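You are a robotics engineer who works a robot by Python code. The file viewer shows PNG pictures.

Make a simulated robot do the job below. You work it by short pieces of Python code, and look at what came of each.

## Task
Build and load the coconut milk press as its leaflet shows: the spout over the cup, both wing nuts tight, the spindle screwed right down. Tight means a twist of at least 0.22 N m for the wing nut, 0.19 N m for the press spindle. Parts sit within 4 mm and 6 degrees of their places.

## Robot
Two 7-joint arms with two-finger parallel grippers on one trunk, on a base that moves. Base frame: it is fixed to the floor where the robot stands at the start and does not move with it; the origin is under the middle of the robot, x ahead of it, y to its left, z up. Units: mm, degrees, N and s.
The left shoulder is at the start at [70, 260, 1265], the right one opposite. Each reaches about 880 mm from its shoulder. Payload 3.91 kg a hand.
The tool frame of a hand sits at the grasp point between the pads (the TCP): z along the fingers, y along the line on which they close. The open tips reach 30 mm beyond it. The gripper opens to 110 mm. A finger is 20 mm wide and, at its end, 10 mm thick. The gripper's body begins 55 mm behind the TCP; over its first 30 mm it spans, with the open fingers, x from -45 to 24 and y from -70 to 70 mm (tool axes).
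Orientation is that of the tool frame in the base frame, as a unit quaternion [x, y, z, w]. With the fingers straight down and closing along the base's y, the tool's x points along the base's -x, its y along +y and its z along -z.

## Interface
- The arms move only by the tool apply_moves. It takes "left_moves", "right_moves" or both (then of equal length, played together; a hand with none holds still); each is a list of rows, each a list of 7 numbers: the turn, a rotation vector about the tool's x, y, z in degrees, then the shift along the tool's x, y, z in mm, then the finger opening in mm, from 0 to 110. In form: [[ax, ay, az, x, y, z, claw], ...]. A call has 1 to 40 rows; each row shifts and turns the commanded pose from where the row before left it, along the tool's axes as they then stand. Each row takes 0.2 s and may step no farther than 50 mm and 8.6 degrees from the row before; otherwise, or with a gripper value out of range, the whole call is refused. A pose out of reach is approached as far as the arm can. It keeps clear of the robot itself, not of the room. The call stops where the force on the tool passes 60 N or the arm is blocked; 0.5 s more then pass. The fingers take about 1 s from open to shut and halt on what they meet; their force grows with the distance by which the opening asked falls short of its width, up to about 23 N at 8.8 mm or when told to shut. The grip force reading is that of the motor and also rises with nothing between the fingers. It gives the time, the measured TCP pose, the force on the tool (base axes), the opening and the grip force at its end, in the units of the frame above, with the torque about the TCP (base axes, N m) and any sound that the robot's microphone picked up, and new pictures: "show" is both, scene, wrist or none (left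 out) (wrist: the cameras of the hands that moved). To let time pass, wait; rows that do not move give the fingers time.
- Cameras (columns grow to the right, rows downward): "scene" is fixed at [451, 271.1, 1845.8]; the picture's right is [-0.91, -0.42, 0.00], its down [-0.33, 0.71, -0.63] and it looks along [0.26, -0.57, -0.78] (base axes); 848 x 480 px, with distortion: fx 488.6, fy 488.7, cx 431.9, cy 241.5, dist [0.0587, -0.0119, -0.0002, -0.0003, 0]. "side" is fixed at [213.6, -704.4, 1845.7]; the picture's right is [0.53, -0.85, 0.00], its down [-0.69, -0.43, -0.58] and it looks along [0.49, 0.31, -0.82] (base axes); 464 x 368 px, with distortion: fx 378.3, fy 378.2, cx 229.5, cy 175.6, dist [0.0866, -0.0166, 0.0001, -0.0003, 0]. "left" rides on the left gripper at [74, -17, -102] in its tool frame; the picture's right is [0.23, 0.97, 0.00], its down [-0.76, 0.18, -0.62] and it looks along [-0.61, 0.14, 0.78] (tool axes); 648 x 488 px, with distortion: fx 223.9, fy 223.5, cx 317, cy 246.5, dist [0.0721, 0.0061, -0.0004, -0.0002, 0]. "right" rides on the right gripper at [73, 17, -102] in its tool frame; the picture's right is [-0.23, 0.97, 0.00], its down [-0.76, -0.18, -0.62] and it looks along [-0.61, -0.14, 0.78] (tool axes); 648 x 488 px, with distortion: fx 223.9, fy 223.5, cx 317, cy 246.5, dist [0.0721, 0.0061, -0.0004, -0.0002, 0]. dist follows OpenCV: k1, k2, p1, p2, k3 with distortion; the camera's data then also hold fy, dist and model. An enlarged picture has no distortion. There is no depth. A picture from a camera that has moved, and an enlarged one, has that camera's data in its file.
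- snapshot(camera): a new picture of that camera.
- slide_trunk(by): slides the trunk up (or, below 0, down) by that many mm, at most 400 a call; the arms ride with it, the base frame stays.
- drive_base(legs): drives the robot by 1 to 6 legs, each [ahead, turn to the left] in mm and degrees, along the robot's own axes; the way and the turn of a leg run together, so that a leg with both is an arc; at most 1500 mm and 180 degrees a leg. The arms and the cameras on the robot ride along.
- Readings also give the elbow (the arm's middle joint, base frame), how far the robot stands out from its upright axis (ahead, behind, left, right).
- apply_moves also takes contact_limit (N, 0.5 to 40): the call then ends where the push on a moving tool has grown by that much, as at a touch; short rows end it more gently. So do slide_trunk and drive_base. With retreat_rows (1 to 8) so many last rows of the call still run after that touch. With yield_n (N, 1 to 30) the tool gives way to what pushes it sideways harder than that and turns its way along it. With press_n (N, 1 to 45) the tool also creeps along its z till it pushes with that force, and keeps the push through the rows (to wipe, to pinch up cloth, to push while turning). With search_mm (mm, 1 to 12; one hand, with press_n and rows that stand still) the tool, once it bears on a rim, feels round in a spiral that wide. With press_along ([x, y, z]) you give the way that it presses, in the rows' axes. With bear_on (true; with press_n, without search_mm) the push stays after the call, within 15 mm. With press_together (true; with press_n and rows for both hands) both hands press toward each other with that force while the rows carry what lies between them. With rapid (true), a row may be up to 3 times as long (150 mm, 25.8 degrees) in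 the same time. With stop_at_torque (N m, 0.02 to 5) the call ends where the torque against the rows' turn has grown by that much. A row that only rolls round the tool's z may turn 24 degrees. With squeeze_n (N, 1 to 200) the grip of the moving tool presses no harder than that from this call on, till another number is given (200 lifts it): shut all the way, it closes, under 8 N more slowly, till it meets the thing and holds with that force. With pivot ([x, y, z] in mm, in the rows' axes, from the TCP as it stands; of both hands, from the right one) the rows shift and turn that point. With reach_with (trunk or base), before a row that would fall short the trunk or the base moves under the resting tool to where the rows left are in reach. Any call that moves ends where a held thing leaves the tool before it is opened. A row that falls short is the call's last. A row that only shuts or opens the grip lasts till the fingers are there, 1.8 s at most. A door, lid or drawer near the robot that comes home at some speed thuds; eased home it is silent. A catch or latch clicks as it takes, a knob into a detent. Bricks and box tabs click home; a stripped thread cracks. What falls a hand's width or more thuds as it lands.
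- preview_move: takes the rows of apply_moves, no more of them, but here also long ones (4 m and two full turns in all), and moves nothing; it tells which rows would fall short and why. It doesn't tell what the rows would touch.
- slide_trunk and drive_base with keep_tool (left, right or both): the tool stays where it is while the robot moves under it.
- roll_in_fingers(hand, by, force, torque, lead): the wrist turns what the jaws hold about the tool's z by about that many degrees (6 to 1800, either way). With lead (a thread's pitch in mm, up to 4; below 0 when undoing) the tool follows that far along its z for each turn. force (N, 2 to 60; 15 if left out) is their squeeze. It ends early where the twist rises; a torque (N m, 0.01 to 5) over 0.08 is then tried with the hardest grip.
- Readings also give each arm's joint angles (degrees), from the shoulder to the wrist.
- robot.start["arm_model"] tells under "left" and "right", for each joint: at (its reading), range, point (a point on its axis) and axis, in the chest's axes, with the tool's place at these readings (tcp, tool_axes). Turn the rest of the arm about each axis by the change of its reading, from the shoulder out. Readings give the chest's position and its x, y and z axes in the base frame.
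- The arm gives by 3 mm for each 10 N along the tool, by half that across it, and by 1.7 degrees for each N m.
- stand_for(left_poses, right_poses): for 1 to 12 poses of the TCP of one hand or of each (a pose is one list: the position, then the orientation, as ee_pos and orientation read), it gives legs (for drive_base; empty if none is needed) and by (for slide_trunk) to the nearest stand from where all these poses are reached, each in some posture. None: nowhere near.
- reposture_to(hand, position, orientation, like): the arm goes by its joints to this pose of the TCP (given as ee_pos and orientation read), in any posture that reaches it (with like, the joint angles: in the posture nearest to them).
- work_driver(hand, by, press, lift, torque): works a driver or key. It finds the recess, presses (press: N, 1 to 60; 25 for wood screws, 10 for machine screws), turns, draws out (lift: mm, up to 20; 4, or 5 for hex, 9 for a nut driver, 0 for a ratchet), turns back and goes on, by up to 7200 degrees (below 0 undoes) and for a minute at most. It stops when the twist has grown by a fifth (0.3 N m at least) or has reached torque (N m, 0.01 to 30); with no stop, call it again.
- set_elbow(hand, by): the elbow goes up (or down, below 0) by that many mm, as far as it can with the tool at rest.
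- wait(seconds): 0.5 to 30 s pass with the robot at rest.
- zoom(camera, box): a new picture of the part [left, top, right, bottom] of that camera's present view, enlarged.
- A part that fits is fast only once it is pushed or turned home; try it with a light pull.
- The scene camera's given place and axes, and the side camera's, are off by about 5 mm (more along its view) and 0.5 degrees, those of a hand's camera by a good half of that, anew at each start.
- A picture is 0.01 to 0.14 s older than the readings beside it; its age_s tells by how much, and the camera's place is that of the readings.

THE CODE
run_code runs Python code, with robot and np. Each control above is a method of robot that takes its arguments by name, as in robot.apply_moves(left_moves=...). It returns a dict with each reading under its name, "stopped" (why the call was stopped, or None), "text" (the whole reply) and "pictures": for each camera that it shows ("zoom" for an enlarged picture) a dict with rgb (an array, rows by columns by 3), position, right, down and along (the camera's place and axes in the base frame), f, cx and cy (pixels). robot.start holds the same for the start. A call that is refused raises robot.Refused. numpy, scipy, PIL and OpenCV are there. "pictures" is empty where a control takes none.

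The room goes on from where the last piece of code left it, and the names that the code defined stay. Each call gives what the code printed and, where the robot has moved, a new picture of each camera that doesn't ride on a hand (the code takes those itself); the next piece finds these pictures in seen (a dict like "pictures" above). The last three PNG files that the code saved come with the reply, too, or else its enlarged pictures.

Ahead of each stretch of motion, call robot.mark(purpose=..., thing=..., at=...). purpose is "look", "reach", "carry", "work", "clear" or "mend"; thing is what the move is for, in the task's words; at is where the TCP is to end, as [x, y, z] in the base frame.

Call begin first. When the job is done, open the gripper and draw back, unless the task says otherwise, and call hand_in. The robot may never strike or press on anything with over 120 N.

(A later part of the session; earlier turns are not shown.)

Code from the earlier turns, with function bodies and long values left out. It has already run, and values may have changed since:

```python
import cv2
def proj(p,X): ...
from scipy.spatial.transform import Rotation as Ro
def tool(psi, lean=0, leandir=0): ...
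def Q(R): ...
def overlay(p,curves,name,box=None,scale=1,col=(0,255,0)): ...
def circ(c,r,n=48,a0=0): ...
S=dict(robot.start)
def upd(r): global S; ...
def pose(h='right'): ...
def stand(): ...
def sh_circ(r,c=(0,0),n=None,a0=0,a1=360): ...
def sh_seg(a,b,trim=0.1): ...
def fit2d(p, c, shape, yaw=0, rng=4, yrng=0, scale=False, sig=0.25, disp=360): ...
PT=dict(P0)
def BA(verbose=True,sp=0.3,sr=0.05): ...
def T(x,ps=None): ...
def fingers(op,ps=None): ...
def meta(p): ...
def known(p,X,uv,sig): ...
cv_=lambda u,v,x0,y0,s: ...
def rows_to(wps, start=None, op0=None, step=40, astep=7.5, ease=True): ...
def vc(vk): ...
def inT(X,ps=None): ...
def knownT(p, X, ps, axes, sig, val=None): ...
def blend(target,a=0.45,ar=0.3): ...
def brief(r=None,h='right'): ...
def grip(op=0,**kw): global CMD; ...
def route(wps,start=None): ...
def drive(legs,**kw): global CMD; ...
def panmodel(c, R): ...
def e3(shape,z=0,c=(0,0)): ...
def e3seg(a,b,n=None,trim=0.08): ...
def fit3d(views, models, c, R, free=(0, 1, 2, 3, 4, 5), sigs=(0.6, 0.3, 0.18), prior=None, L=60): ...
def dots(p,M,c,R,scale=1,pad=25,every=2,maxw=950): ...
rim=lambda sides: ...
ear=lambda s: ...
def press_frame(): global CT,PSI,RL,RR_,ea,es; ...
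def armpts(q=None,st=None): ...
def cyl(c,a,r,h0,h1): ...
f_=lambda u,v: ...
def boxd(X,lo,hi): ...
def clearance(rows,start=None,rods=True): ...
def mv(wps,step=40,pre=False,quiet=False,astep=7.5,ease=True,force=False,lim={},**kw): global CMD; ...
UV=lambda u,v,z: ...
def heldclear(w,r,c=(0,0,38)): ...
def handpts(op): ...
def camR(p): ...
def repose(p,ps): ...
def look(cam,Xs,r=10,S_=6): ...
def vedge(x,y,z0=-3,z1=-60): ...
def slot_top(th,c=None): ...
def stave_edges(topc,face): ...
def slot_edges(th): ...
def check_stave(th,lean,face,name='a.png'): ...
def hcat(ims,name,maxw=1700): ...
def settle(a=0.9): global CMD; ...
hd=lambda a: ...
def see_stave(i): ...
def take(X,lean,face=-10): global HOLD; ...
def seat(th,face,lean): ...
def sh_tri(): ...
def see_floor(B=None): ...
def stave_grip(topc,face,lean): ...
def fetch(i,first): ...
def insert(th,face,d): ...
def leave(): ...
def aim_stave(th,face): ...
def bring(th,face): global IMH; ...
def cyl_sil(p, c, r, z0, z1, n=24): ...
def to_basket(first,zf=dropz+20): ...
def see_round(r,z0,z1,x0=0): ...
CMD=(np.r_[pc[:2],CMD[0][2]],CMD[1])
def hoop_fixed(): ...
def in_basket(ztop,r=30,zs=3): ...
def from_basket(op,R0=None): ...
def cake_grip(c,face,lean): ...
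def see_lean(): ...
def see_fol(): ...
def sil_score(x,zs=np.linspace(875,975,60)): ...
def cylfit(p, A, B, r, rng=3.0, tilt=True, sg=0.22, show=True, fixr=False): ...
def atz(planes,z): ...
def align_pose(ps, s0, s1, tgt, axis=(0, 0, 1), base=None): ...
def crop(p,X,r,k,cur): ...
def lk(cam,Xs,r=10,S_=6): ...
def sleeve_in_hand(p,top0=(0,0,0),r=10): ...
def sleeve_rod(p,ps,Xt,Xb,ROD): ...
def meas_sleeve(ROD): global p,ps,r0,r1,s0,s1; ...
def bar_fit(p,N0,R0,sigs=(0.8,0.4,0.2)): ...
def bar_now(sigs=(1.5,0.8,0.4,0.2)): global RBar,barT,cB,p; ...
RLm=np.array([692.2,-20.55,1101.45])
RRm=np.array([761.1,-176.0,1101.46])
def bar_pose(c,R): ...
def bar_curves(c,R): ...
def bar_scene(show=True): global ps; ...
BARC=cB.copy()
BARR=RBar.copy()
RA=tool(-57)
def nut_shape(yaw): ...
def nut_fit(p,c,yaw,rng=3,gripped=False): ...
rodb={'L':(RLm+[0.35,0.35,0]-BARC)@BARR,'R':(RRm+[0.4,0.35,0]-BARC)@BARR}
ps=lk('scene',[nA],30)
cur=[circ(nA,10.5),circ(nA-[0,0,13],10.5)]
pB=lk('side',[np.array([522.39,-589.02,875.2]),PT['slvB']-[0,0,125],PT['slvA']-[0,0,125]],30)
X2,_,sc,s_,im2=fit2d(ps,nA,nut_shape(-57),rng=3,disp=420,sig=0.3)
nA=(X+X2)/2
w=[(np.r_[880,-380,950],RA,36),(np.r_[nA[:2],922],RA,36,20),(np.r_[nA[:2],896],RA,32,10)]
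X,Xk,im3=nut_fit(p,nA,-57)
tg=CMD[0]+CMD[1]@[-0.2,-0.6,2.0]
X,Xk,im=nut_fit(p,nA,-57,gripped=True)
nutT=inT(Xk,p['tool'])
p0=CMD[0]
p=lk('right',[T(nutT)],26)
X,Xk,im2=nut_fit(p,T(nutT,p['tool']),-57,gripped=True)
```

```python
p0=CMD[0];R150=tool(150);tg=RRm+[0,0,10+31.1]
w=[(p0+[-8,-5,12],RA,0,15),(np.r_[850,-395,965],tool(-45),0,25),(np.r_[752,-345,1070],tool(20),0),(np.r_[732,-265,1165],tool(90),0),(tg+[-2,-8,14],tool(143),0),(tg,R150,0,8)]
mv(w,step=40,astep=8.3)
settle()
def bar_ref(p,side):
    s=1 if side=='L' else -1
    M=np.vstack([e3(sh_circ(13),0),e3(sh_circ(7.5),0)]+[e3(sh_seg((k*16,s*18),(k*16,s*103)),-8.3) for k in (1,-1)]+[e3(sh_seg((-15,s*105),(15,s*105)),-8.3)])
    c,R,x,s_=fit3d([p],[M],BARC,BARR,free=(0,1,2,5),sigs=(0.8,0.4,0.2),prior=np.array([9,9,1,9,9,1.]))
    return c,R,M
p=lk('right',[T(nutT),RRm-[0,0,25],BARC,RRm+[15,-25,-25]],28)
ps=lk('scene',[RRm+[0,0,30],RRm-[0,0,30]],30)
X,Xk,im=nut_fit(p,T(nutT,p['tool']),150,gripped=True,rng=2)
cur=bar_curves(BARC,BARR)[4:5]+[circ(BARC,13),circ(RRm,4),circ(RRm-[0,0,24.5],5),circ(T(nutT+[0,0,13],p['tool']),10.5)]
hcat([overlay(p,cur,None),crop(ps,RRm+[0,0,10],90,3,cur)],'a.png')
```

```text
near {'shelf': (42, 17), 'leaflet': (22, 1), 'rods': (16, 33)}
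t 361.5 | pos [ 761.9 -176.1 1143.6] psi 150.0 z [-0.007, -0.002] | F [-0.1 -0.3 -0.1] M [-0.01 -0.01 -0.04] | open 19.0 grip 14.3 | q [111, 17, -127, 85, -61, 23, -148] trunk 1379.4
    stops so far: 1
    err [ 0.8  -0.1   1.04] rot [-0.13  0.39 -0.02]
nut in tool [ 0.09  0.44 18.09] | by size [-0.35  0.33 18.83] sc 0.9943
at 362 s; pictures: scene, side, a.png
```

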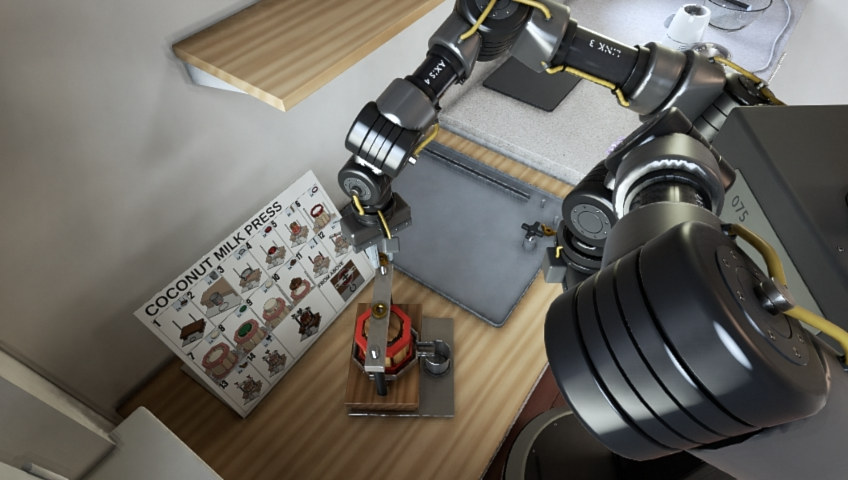

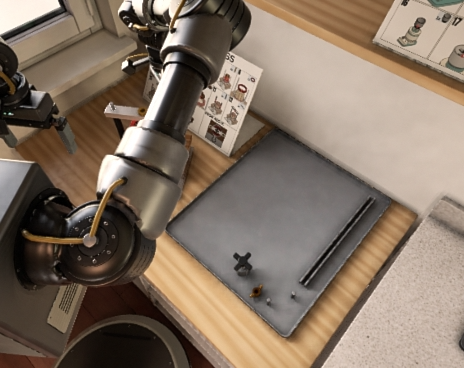

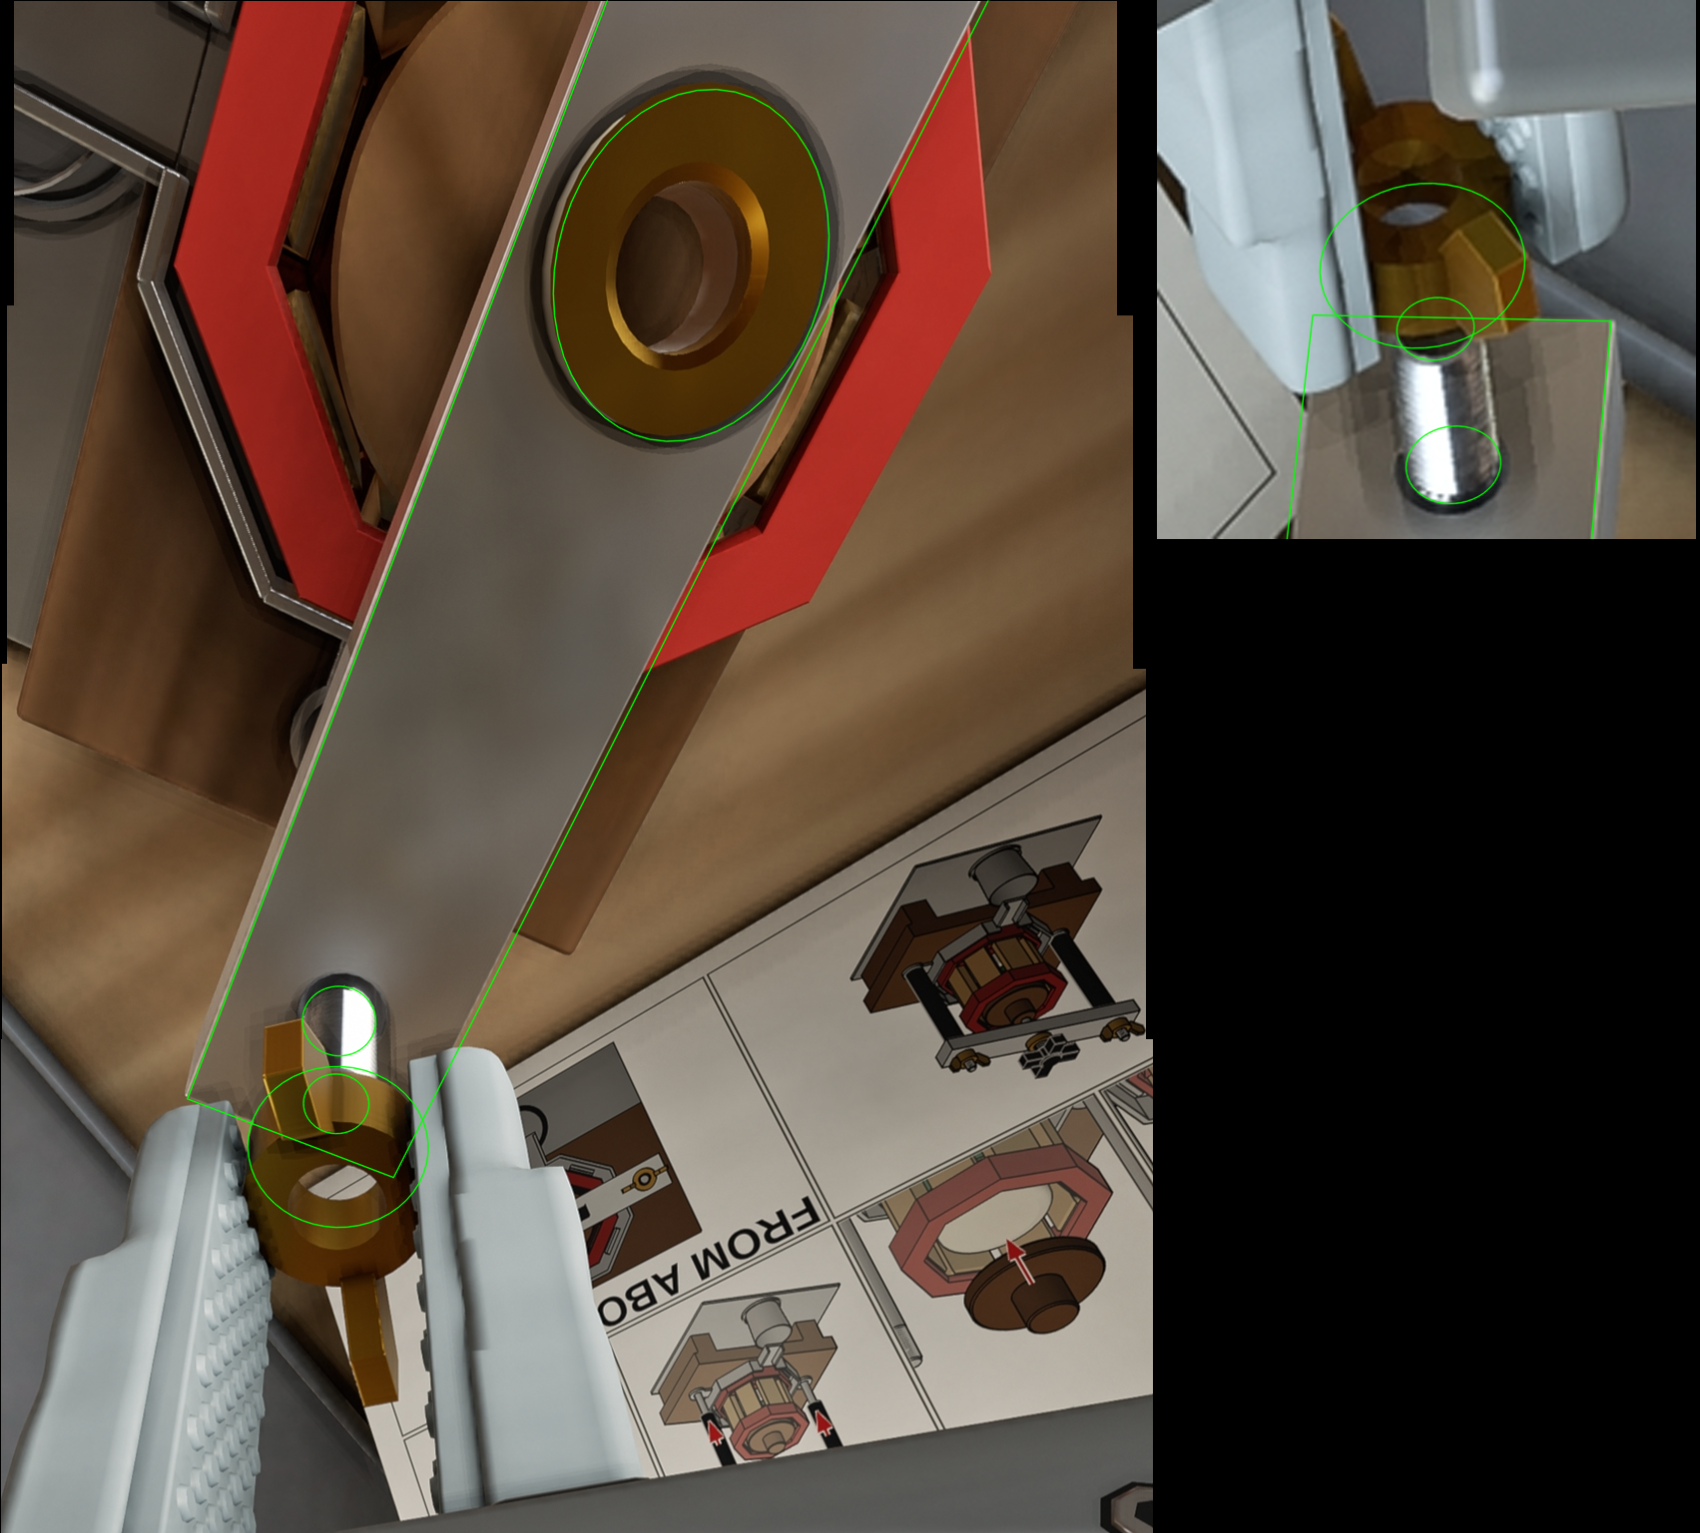

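```python
def nut_vs_rod(side,psi,show=True):
    global p,ps
    ROD=RLm if side=='L' else RRm;s=1 if side=='L' else -1
    p=lk('right',[T(nutT),ROD-[0,0,25],BARC,BARC+BARR@[0,s*100,-8]],28)
    c,R,M=bar_ref(p,side);rod=c+R@rodb[side]
    print('bar',c-BARC,np.degrees(Ro.from_matrix(BARR.T@R).as_rotvec())[2].round(2))
    nb=T(nutT+[0,0,13],p['tool']);print('rod',rod,'nut base',nb,'-> shift',rod-nb,'| rod in tool',inT(rod,p['tool']))
    cur=[[x] for x in M[::3,:3]@R.T+c]+[circ(rod-[0,0,24.5],5),circ(rod,4),circ(T(nutT,p['tool']),5.25),circ(nb,10.5)]
    ps=lk('scene',[ROD+[0,0,30],ROD-[0,0,30]],30)
    cur2=[circ(ROD,4),circ(T(nutT,p['tool']),5.25),circ(T(nutT,p['tool']),10.5),circ(nb,10.5)]
    hcat([overlay(p,cur,None,None,0.45),crop(p,nb,170,2,cur),crop(ps,ROD+[0,0,10],70,4,cur2)],'a.png')
    return rod,nb
rod,nb=nut_vs_rod('R',150)
```

```text
bar [-0.52 -0.23  2.13] -0.78
rod [ 759.91 -176.34 1103.58] nut base [ 761.7  -176.03 1112.19] -> shift [-1.79 -0.31 -8.6 ] | rod in tool [ 1.31 -0.66 39.71]
at 362 s; pictures: a.png
```

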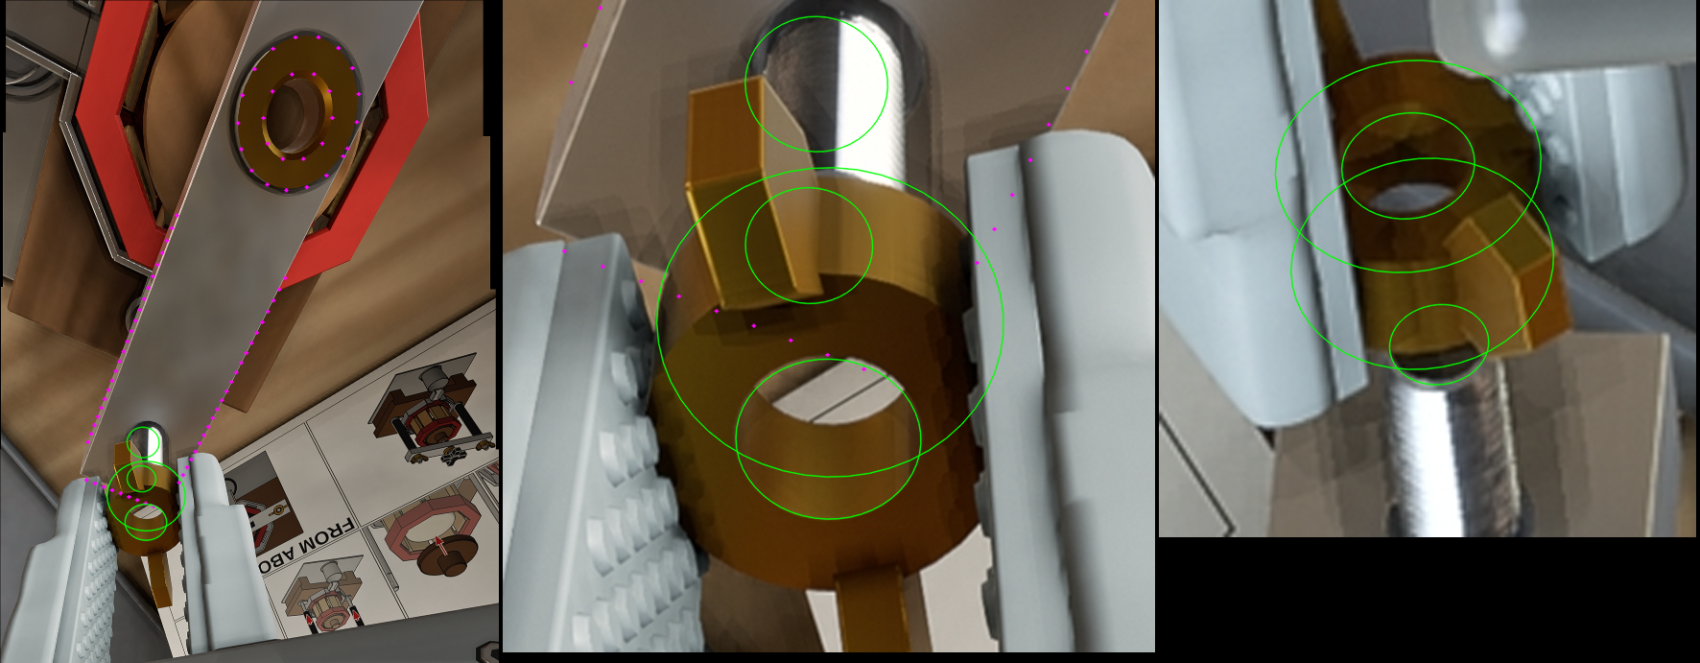

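```python
def nut_vs_rod(side,psi):
    global p,ps
    ROD=RLm if side=='L' else RRm;s=1 if side=='L' else -1
    p=lk('right',[T(nutT),ROD-[0,0,25]],28)
    hc=BARC+BARR@[0,s*85,-8.3];h=np.degrees(np.arctan2(*(p['position']-hc)[[1,0]]))
    X,_,sc,s_,im=fit2d(p,hc,np.vstack([sh_circ(5.85,a0=h-100,a1=h+55,n=40)]),rng=2,sig=0.18,disp=400)
    rod=ROD+[0.38,0.35,0]+(X-hc);nb=T(nutT+[0,0,13],p['tool'])
    print('hole',X-hc,'rod',rod,'nut base',nb,'-> shift',rod-nb)
    cur=[circ(rod-[0,0,24.5],5),circ(rod,4),circ(T(nutT,p['tool']),5.25),circ(nb,10.5)]
    ps=lk('scene',[ROD+[0,0,30],ROD-[0,0,30]],30)
    X2,_,sc,s_,im2=fit2d(ps,T(nutT,p['tool']),np.vstack([sh_circ(5.25,n=40)]),rng=2,sig=0.25,disp=400);print('scene: nut top',X2,'-> shift',ROD-X2)
    hcat([im,crop(p,nb,170,1.6,cur),im2],'a.png')
    return rod,nb,X2
rod,nb,X2=nut_vs_rod('R',150)
```

```text
hole [-0.79 -1.73  0.  ] rod [ 760.69 -177.38 1101.46] nut base [ 761.7  -176.03 1112.19] -> shift [ -1.02  -1.34 -10.73]
scene: nut top [ 762.69 -176.33 1125.19] -> shift [ -1.59   0.33 -23.73]
at 362 s; pictures: a.png
```

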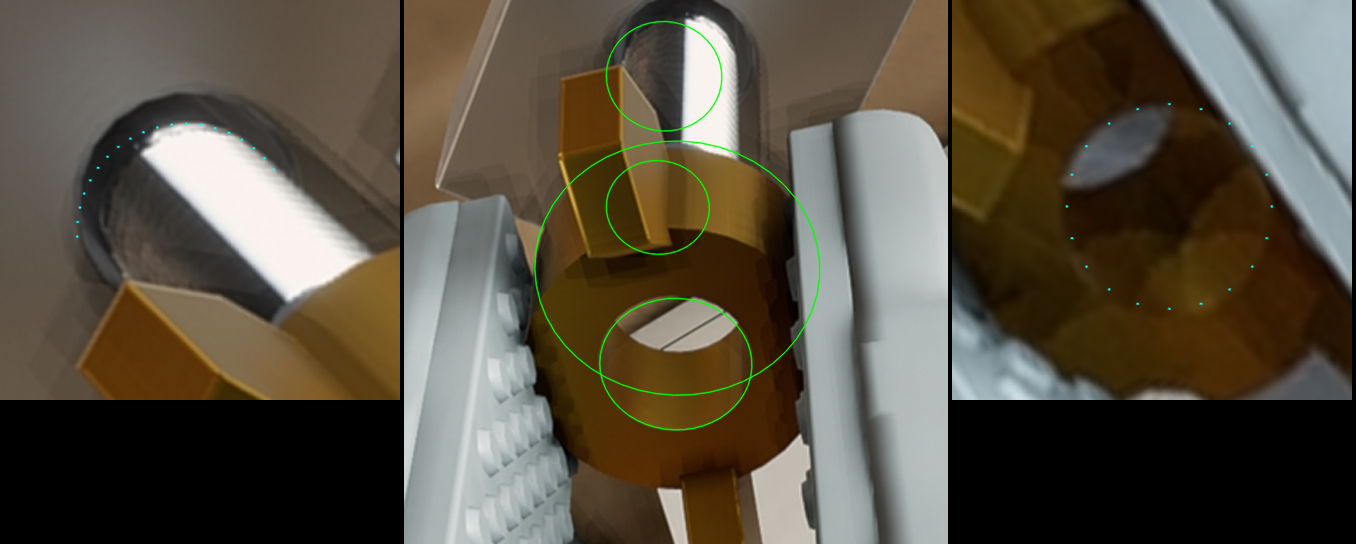

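```python
p0,R0=CMD;p1=p0+[-1.2,0.35,-5]
mv([(p1,R150,0,3),(p1+[0,0,-16],R150,0,2)],ease=False,lim={'rods':-20},contact_limit=3)
pm,Rm=settle()
p=lk('right',[T(nutT),RRm-[0,0,25]],28);ps=lk('scene',[RRm+[0,0,30],RRm-[0,0,30]],30)
X,Xk,im=nut_fit(p,T(nutT,p['tool']),150,gripped=True,rng=2);nb=T(nutT+[0,0,13],p['tool']);print('nut base',nb,nb-RRm)
hcat([im,crop(p,nb,170,1.6,[]),crop(ps,RRm,70,4,[])],'a.png')
```

```text
Traceback (most recent call last):
  File "code40", line 36, in mv
    pv=robot.preview_move(right_moves=rows)['text'];cl=clearance(rows)
                                                       ~~~~~~~~~^^^^^^
  File "code40", line 24, in clearance
    _,pts,axs=armpts(q,st);H=handpts(r[6]);X=np.vstack([H[:,:3]@R.T+p,pts[5]+axs[5]*20,pts[5]-axs[5]*20,pts[4]+axs[4]*24,pts[4]-axs[4]*24,[pts[3]+(pts[4]-pts[3])*s for s in (0,.25,.5,.75)]]);rr=np.r_[H[:,3],42,42,45,45,70,48,45,48]
              ~~~~~~^^^^^^
  File "code39", line 4, in armpts
    p,R,pts,axs=fk('right',q);Rb=Rz(st[2]);o=np.array([st[0],st[1],st[3]])
                ~~^^^^^^^^^^^
  File "code7", line 14, in fk
    Ri=rod(m['A'][i],np.radians(q[i]-m['at'][i]));ti=m['P'][i]-Ri@m['P'][i]
TypeError: 'numpy.ndarray' object is not callable
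at 362 s; pictures: scene, side
```

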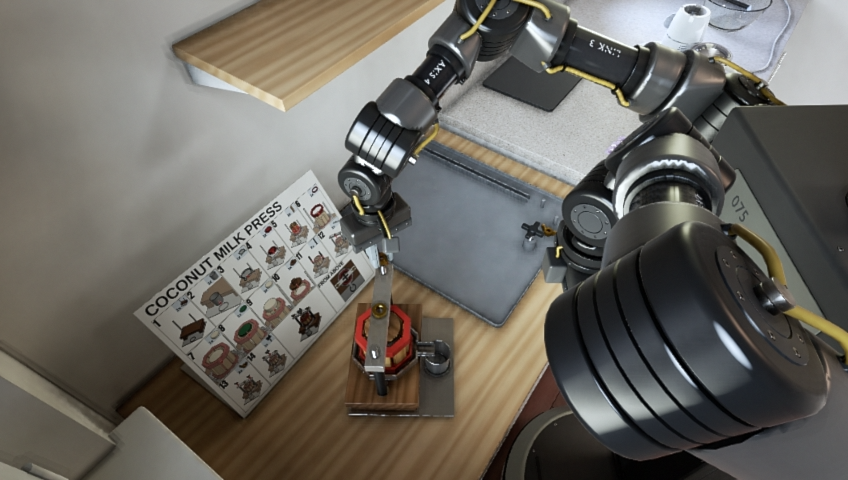

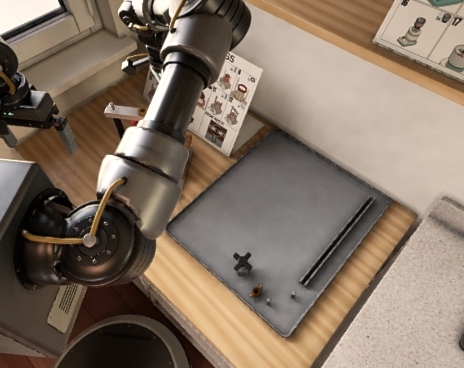

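```python
def rod(a,t):
    a=np.asarray(a,float);K=np.array([[0,-a[2],a[1]],[a[2],0,-a[0]],[-a[1],a[0],0]]);return np.eye(3)+np.sin(t)*K+(1-np.cos(t))*K@K
def nut_vs_rod_(*a): pass
chk=armpts(np.array(S['right_joint angles'],float),stand());print(chk[0],pose()[0])
p0,R0=CMD;p1=p0+[-1.2,0.35,-5]
mv([(p1,R150,0,3),(p1+[0,0,-16],R150,0,2)],ease=False,lim={'rods':-20},contact_limit=3)
pm,Rm=settle()
p=lk('right',[T(nutT),RRm-[0,0,25]],28);ps=lk('scene',[RRm+[0,0,30],RRm-[0,0,30]],30)
X,Xk,im=nut_fit(p,T(nutT,p['tool']),150,gripped=True,rng=2);nb=T(nutT+[0,0,13],p['tool']);print('nut base',nb,nb-RRm)
hcat([im,crop(p,nb,170,1.6,[]),crop(ps,RRm,70,4,[])],'a.png')
```

```text
[ 761.23 -175.96 1141.59] [ 761.9 -176.1 1143.6]
   near {'rods': (12, 10)}
t 363.8 | pos [ 761.3 -175.  1123.5] psi 149.9 z [0.001, 0.002] | F [ 0.7 -0.5 -0.2] M [-0.02 -0.01 -0.01] | open 19.0 grip 13.3 | q [109, 17, -127, 85, -60, 21, -147] trunk 1379.4
    stops so far: 1
    err [0.85 0.94 1.25] rot [ 0.11 -0.03 -0.13]
nut in tool [ 0.07  0.47 18.09] | by size [-0.59  0.3  19.22] sc 0.9913
nut base [ 761.11 -174.91 1093.1 ] [ 0.01  1.09 -8.36]
at 364 s; pictures: scene, side, a.png
```

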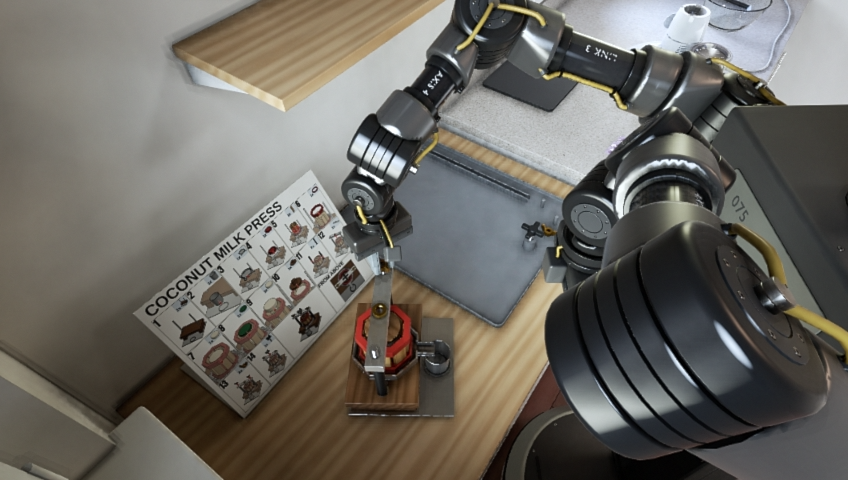

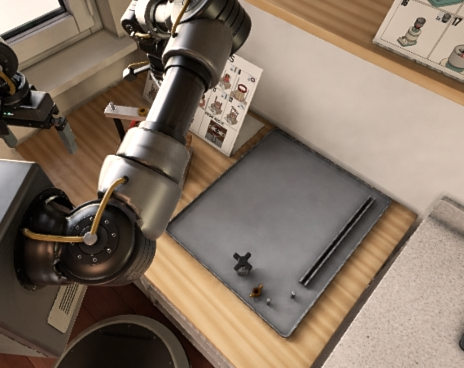

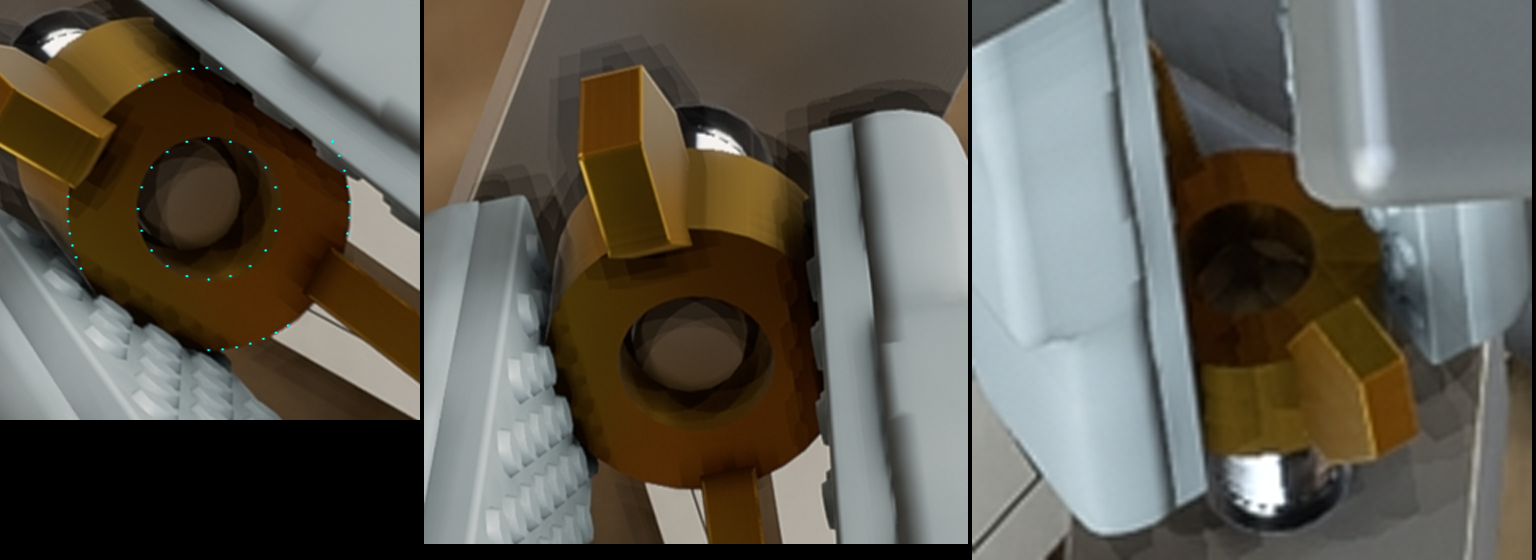

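```python
p0,R0=CMD
mv([(p0+[0,-0.2,-16],R150,0,2)],ease=False,lim={'rods':-20},contact_limit=3)
pm,Rm=settle()
p=lk('right',[T(nutT),RRm-[0,0,25]],28);ps=lk('scene',[RRm+[0,0,30],RRm-[0,0,30]],30)
X,Xk,im=nut_fit(p,T(nutT,p['tool']),150,gripped=True,rng=2);nb=T(nutT+[0,0,13],p['tool']);print('nut base',nb,nb-RRm,'over bar',nb[2]-1076.9)
hcat([im,crop(p,nb,170,1.6,[]),crop(ps,RRm,70,4,[])],'a.png')
```

```text
near {'rods': (12, 9)}
t 365.7 | pos [ 762.1 -175.7 1114.1] psi 149.9 z [0.001, 0.002] | F [-0.1 -1.   1.3] M [0.05 0.01 0.01] | open 19.0 grip 13.1 | q [108, 17, -127, 85, -59, 20, -147] trunk 1379.4
    stops so far: 1 / stopped in row 7 (right hand): TOUCH
    err [ 1.28 -0.16  6.05] rot [ 0.11 -0.03 -0.13]
nut in tool [ 0.23  0.57 18.09] | by size [-0.67  0.34 19.62] sc 0.9882
nut base [ 761.49 -175.43 1082.81] [  0.39   0.57 -18.65] over bar 5.905604299724246
at 366 s; pictures: scene, side, a.png
```

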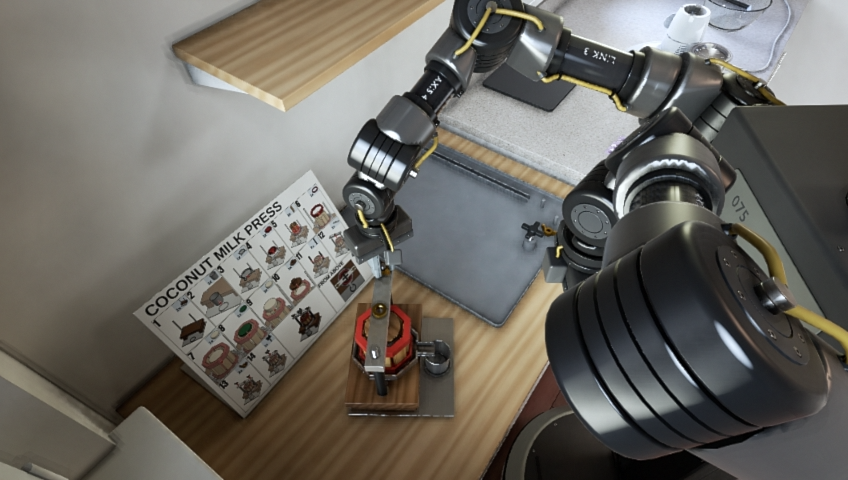

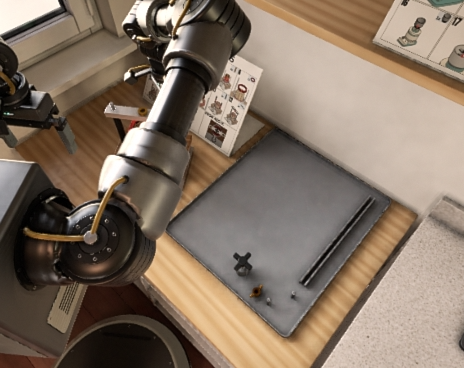

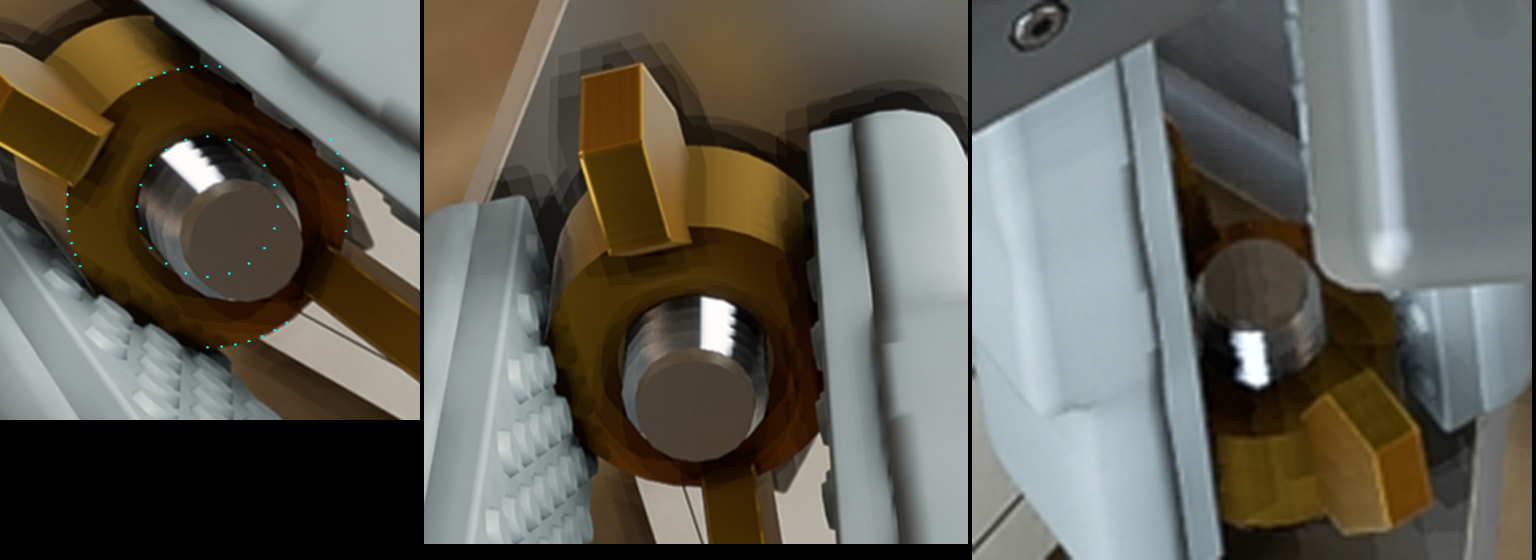

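```python
robot.mark(purpose='work',thing='wing nut',at=[761.3,-175.6,1110.0])
def psi_now():
    R=pose()[1];return np.degrees(np.arctan2(R[1,0],R[0,0]))
def roll(by,op=0,stepdeg=15,dz=0,tail=0,**kw):
    global CMD
    n=int(np.ceil(abs(by)/stepdeg-1e-6));rows=[[0,0,by/n,0,0,dz/n,op] for _ in range(n)]+[[0,0,0,0,0,0,op]]*tail
    pv=robot.preview_move(right_moves=rows)['text'];cl=clearance(rows);near={k:v for k,v in cl.items() if v[0]<30 and k!='rods'}
    if 'every row is in reach' not in pv or any(v[0]<12 for v in near.values()): print(pv,near);raise RuntimeError('not moved')
    upd(robot.apply_moves(right_moves=rows,**kw));brief();CMD=pose()
roll(295,press_n=3,stop_at_torque=0.15)
def nut_pics(ROD,name='a.png'):
    global p,ps
    p=lk('right',[T([0,0,20]),T([0,0,30])],30);ps=lk('scene',[ROD+[0,0,10],ROD-[0,0,30]],30);pd=lk('side',[ROD-[0,0,15]],30)
    hcat([crop(p,T([0,0,22],p['tool']),260,1.1,[]),crop(ps,ROD-[0,0,12],95,3,[]),crop(pd,ROD-[0,0,12],70,4,[])],name)
nut_pics(RRm)
```

```text
t 370.2 | pos [ 761.3 -175.2 1112.3] psi -145.3 z [-0.003, 0.001] | F [-0.4  0.4  3.6] M [-0.03  0.    0.04] | open 19.0 grip 13.7 | q [93, 21, -97, 78, -85, 4, 137] trunk 1379.4
    stops so far: 1
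at 370 s; pictures: scene, side, a.png
```

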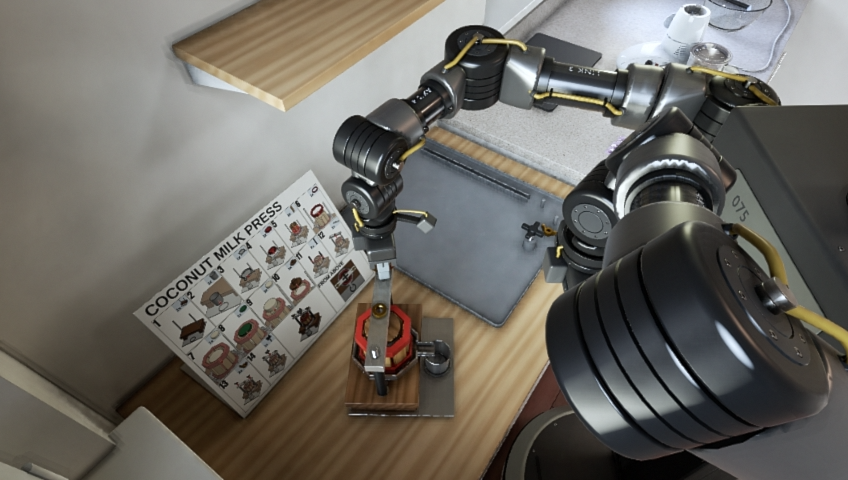

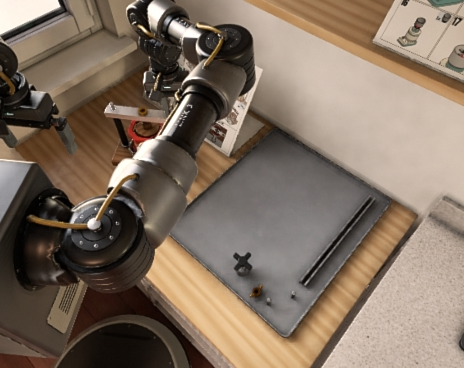

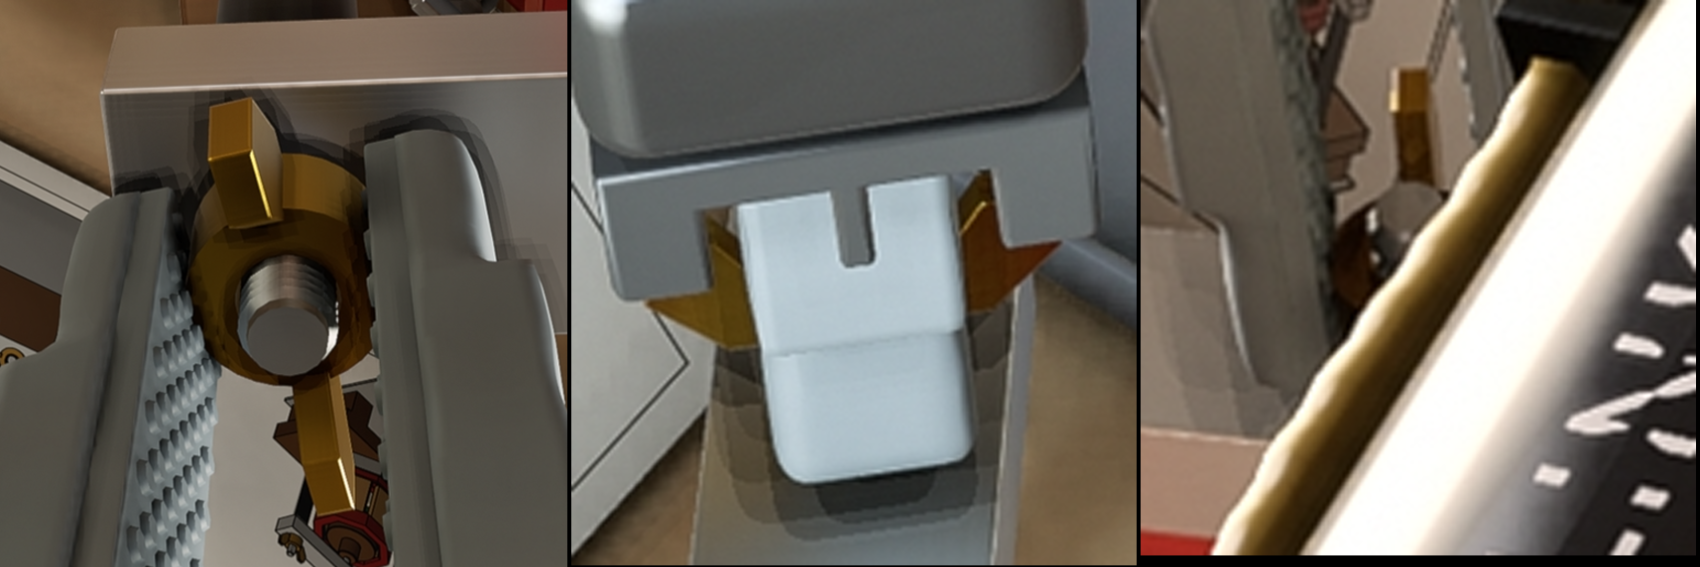

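```python
def nut_height(ROD,zg,show=False):
    global p
    p=lk('right',[T([0,0,14]),T([0,0,30])],24);psi=psi_now()
    Xr,_,sc,_,i1=fit2d(p,np.r_[T([0,0,10],p['tool'])[:2],ROD[2]],sh_circ(4.0,n=40),rng=2,sig=0.15,disp=300)
    shp=np.vstack([sh_circ(10.5,a0=psi+a0,a1=psi+a1,n=14) for a0,a1 in((25,60),(125,160),(200,240),(300,335))])
    best=None;g=cv2.GaussianBlur(np.sqrt(np.asarray(p['rgb']).astype(np.float32)+8),(0,0),1.5)
    zs=np.arange(zg-3,zg+3,0.05);sco=[]
    for z in zs:
        A=np.c_[shp[:,:2]-0.2*shp[:,2:]+Xr[:2],np.full(len(shp),z)];B=np.c_[shp[:,:2]+0.2*shp[:,2:]+Xr[:2],np.full(len(shp),z)]
        a=proj(p,A).astype(np.float32);b=proj(p,B).astype(np.float32)
        sco.append(np.mean(np.sqrt(np.linalg.norm(cv2.remap(g,a[None,:,0],a[None,:,1],1)[0]-cv2.remap(g,b[None,:,0],b[None,:,1],1)[0],axis=1)+0.02)))
    z=zs[np.argmax(sco)];c=np.r_[Xr[:2],z]
    im=crop(p,c,190,1.1,[[np.r_[s[:2]+Xr[:2],z]] for s in shp[::3]]+[circ(Xr,4)])
    print('rod',Xr[:2],'in tool',inT(Xr,p['tool']),'hub top %.2f, base over bar %.2f'%(z,z-12.8-1076.9));return Xr,z,im
Xr,zh,im0=nut_height(RRm,1094.5)
def wind_back(by=180,to=None,wide=54,squeeze=13):
    global CMD
    p0,R0=pose();n=int(np.ceil(by/22.6));d=np.zeros(3) if to is None else R0.T@(np.array(to)-p0)
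    rows=[[0,0,0,0,0,0,wide]]+([[0,0,0,*map(float,d),wide]] if np.linalg.norm(d)>0.3 else [])+[[0,0,-by/n,0,0,0,wide if i<n-1 else 44] for i in range(n)]+[[0,0,0,0,0,0,0]]
    pv=robot.preview_move(right_moves=rows)['text']
    if 'every row is in reach' not in pv: print(pv);raise RuntimeError('not moved')
    upd(robot.apply_moves(right_moves=rows,squeeze_n=squeeze));brief();CMD=pose()
wind_back(180)
Xr,zh,im1=nut_height(RRm,zh)
hcat([im0,im1],'a.png')
```

```text
rod [ 760.64 -175.48] in tool [ 0.03  0.43 10.88] hub top 1093.70, base over bar 4.00
t 374.2 | pos [ 762.4 -176.5 1110.7] psi 35.3 z [-0.001, 0.002] | F [-1.5  0.1 -0.3] M [0.04 0.   0.  ] | open 19.0 grip 10.7 | q [108, 17, -127, 84, -60, 20, -33] trunk 1379.5
    stops so far: 1
rod [ 761.89 -176.74] in tool [0.15 0.38 9.98] hub top 1093.75, base over bar 4.05
at 374 s; pictures: scene, side, a.png
```

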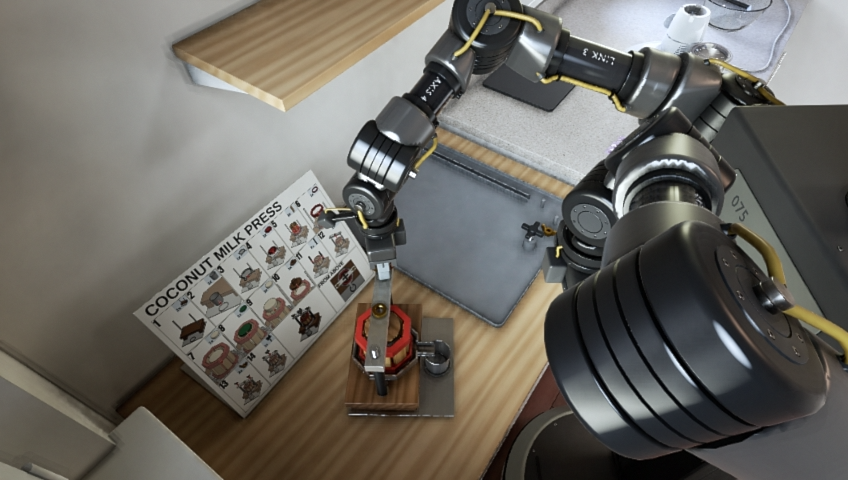

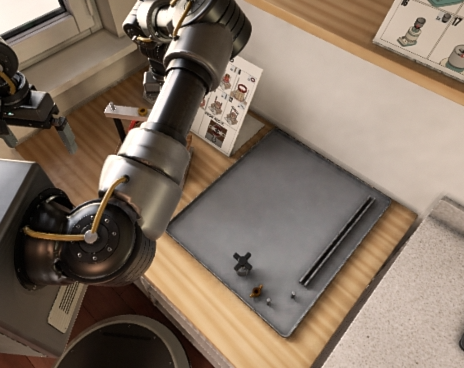

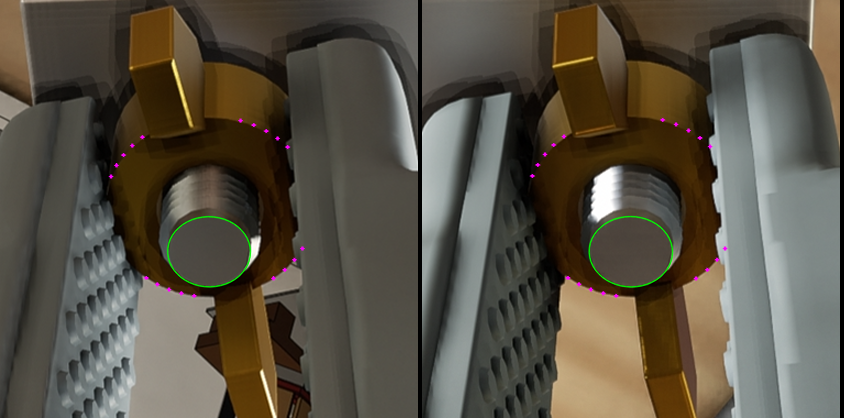

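```python
ims=[]
for k in range(2):
    roll(180,stepdeg=18,stop_at_torque=0.12)
    stp=S['stopped']
    Xr,zh,im=nut_height(RRm,zh-0.7);ims.append(im)
    if stp: break
    wind_back(180)
hcat(ims,'a.png')
```

```text
t 376.6 | pos [ 761.2 -174.8 1110.3] psi -145.0 z [0.001, 0.003] | F [-3.   2.  -0.4] M [ 0.02 -0.02  0.03] | open 18.6 grip 13.8 | q [100, 20, -111, 81, -74, 12, 141] trunk 1381.7
    stops so far: 1
rod [ 761.03 -174.73] in tool [0.05 0.45 9.34] hub top 1093.00, base over bar 3.30
t 381.0 | pos [ 759.8 -175.3 1112.8] psi 35.2 z [-0.003, 0.001] | F [-1.   0.8  1.1] M [ 0.    0.02 -0.01] | open 19.2 grip 13.5 | q [107, 17, -125, 84, -62, 19, -34] trunk 1382.0
    stops so far: 1
t 383.5 | pos [ 761.2 -175.1 1111.6] psi -145.0 z [0.006, 0.002] | F [1.9 2.1 2.1] M [ 0.01 -0.09  0.03] | open 18.9 grip 13.7 | q [102, 20, -114, 82, -71, 13, 142] trunk 1381.3
    stops so far: 1
rod [ 760.81 -175.59] in tool [0.61 0.46 9.64] hub top 1092.20, base over bar 2.50
t 387.5 | pos [ 761.1 -174.5 1113.4] psi 35.2 z [-0.004, -0.001] | F [-0.4  0.7  1.1] M [0.   0.   0.03] | open 19.1 grip 11.5 | q [108, 16, -128, 84, -59, 20, -33] trunk 1380.0
    stops so far: 1
at 388 s; pictures: scene, side, a.png
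```

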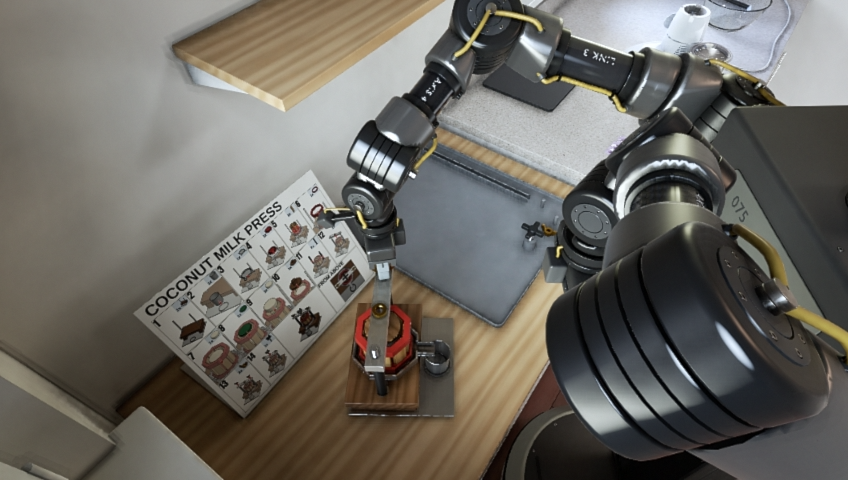

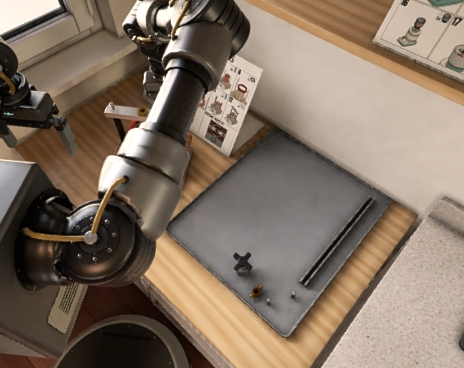

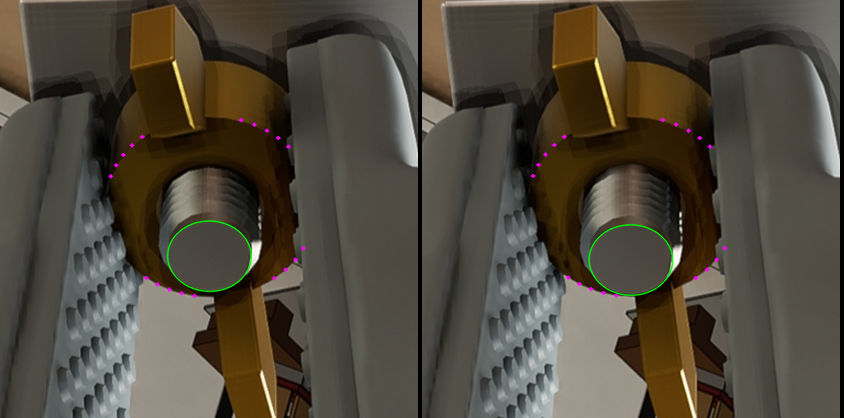

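```python
ims=[]
for k in range(4):
    gap=zh-12.8-1076.9
    roll(180,stepdeg=18 if gap>1.3 else 10,stop_at_torque=0.12)
    stp=S['stopped']
    Xr,zh,im=nut_height(RRm,zh-0.7);ims.append(im)
    if stp or k==3: break
    pm=p['tool'][0];zt=max(zh+18.3,1109.3)
    wind_back(180,to=pose()[0]+[0,0,zt-pm[2]] if pm[2]-zt>0.8 else None,squeeze=13 if zh-12.8-1076.9>1.0 else 200)
hcat(ims,'a.png')
```

```text
t 390.0 | pos [ 761.8 -176.  1111.6] psi -144.7 z [0.0, 0.0] | F [-1.6 -1.4  1.3] M [0.07 0.06 0.06] | open 18.8 grip 13.5 | q [101, 20, -113, 82, -72, 13, 142] trunk 1379.6
    stops so far: 1
rod [ 761.61 -176.36] in tool [-0.16  0.4   9.43] hub top 1091.45, base over bar 1.75
t 394.2 | pos [ 760.1 -175.2 1110.1] psi 35.4 z [-0.003, 0.003] | F [-1.  -0.2  0. ] M [ 0.01 -0.02  0.02] | open 18.7 grip 11.4 | q [107, 17, -126, 84, -60, 20, -34] trunk 1380.7
    stops so far: 1
t 396.8 | pos [ 761.4 -175.4 1109.5] psi -145.1 z [0.0, 0.0] | F [-1.4  0.7  0.2] M [ 0.02 -0.01 -0.01] | open 18.8 grip 13.4 | q [101, 20, -114, 82, -71, 13, 142] trunk 1382.0
    stops so far: 1
rod [ 760.73 -174.99] in tool [-0.08  0.41  8.22] hub top 1090.85, base over bar 1.15
t 401.0 | pos [ 761.5 -175.3 1110. ] psi 35.2 z [-0.002, -0.001] | F [ 1.5 -2.3 -0.1] M [-0.01 -0.02 -0.01] | open 18.9 grip 11.3 | q [107, 17, -127, 84, -60, 20, -33] trunk 1382.5
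    stops so far: 1
t 405.1 | pos [ 761.6 -175.3 1109.3] psi -145.1 z [0.002, 0.001] | F [-1.8 -1.2  0.4] M [-0.02  0.02  0.01] | open 18.7 grip 13.5 | q [100, 20, -112, 81, -73, 12, 141] trunk 1382.6
    stops so far: 1
rod [ 761.83 -175.41] in tool [-0.16  0.38  8.43] hub top 1090.10, base over bar 0.40
t 408.2 | pos [ 761.9 -175.8 1111.7] psi 35.3 z [-0.003, 0.001] | F [1.1 0.  0.3] M [ 0.02  0.03 -0.02] | open 18.6 grip 22.7 | q [108, 16, -128, 84, -59, 20, -32] trunk 1378.6
    stops so far: 1
t 412.2 | pos [ 761.7 -174.9 1110.9] psi -145.0 z [0.001, 0.003] | F [-1.1  0.4  1. ] M [-0.05  0.02  0.04] | open 18.8 grip 22.8 | q [100, 20, -112, 81, -73, 12, 141] trunk 1380.9
    stops so far: 1
rod [ 761.32 -175.49] in tool [-0.33  0.4   9.43] hub top 1089.40, base over bar -0.30
at 412 s; pictures: scene, side, a.png
```

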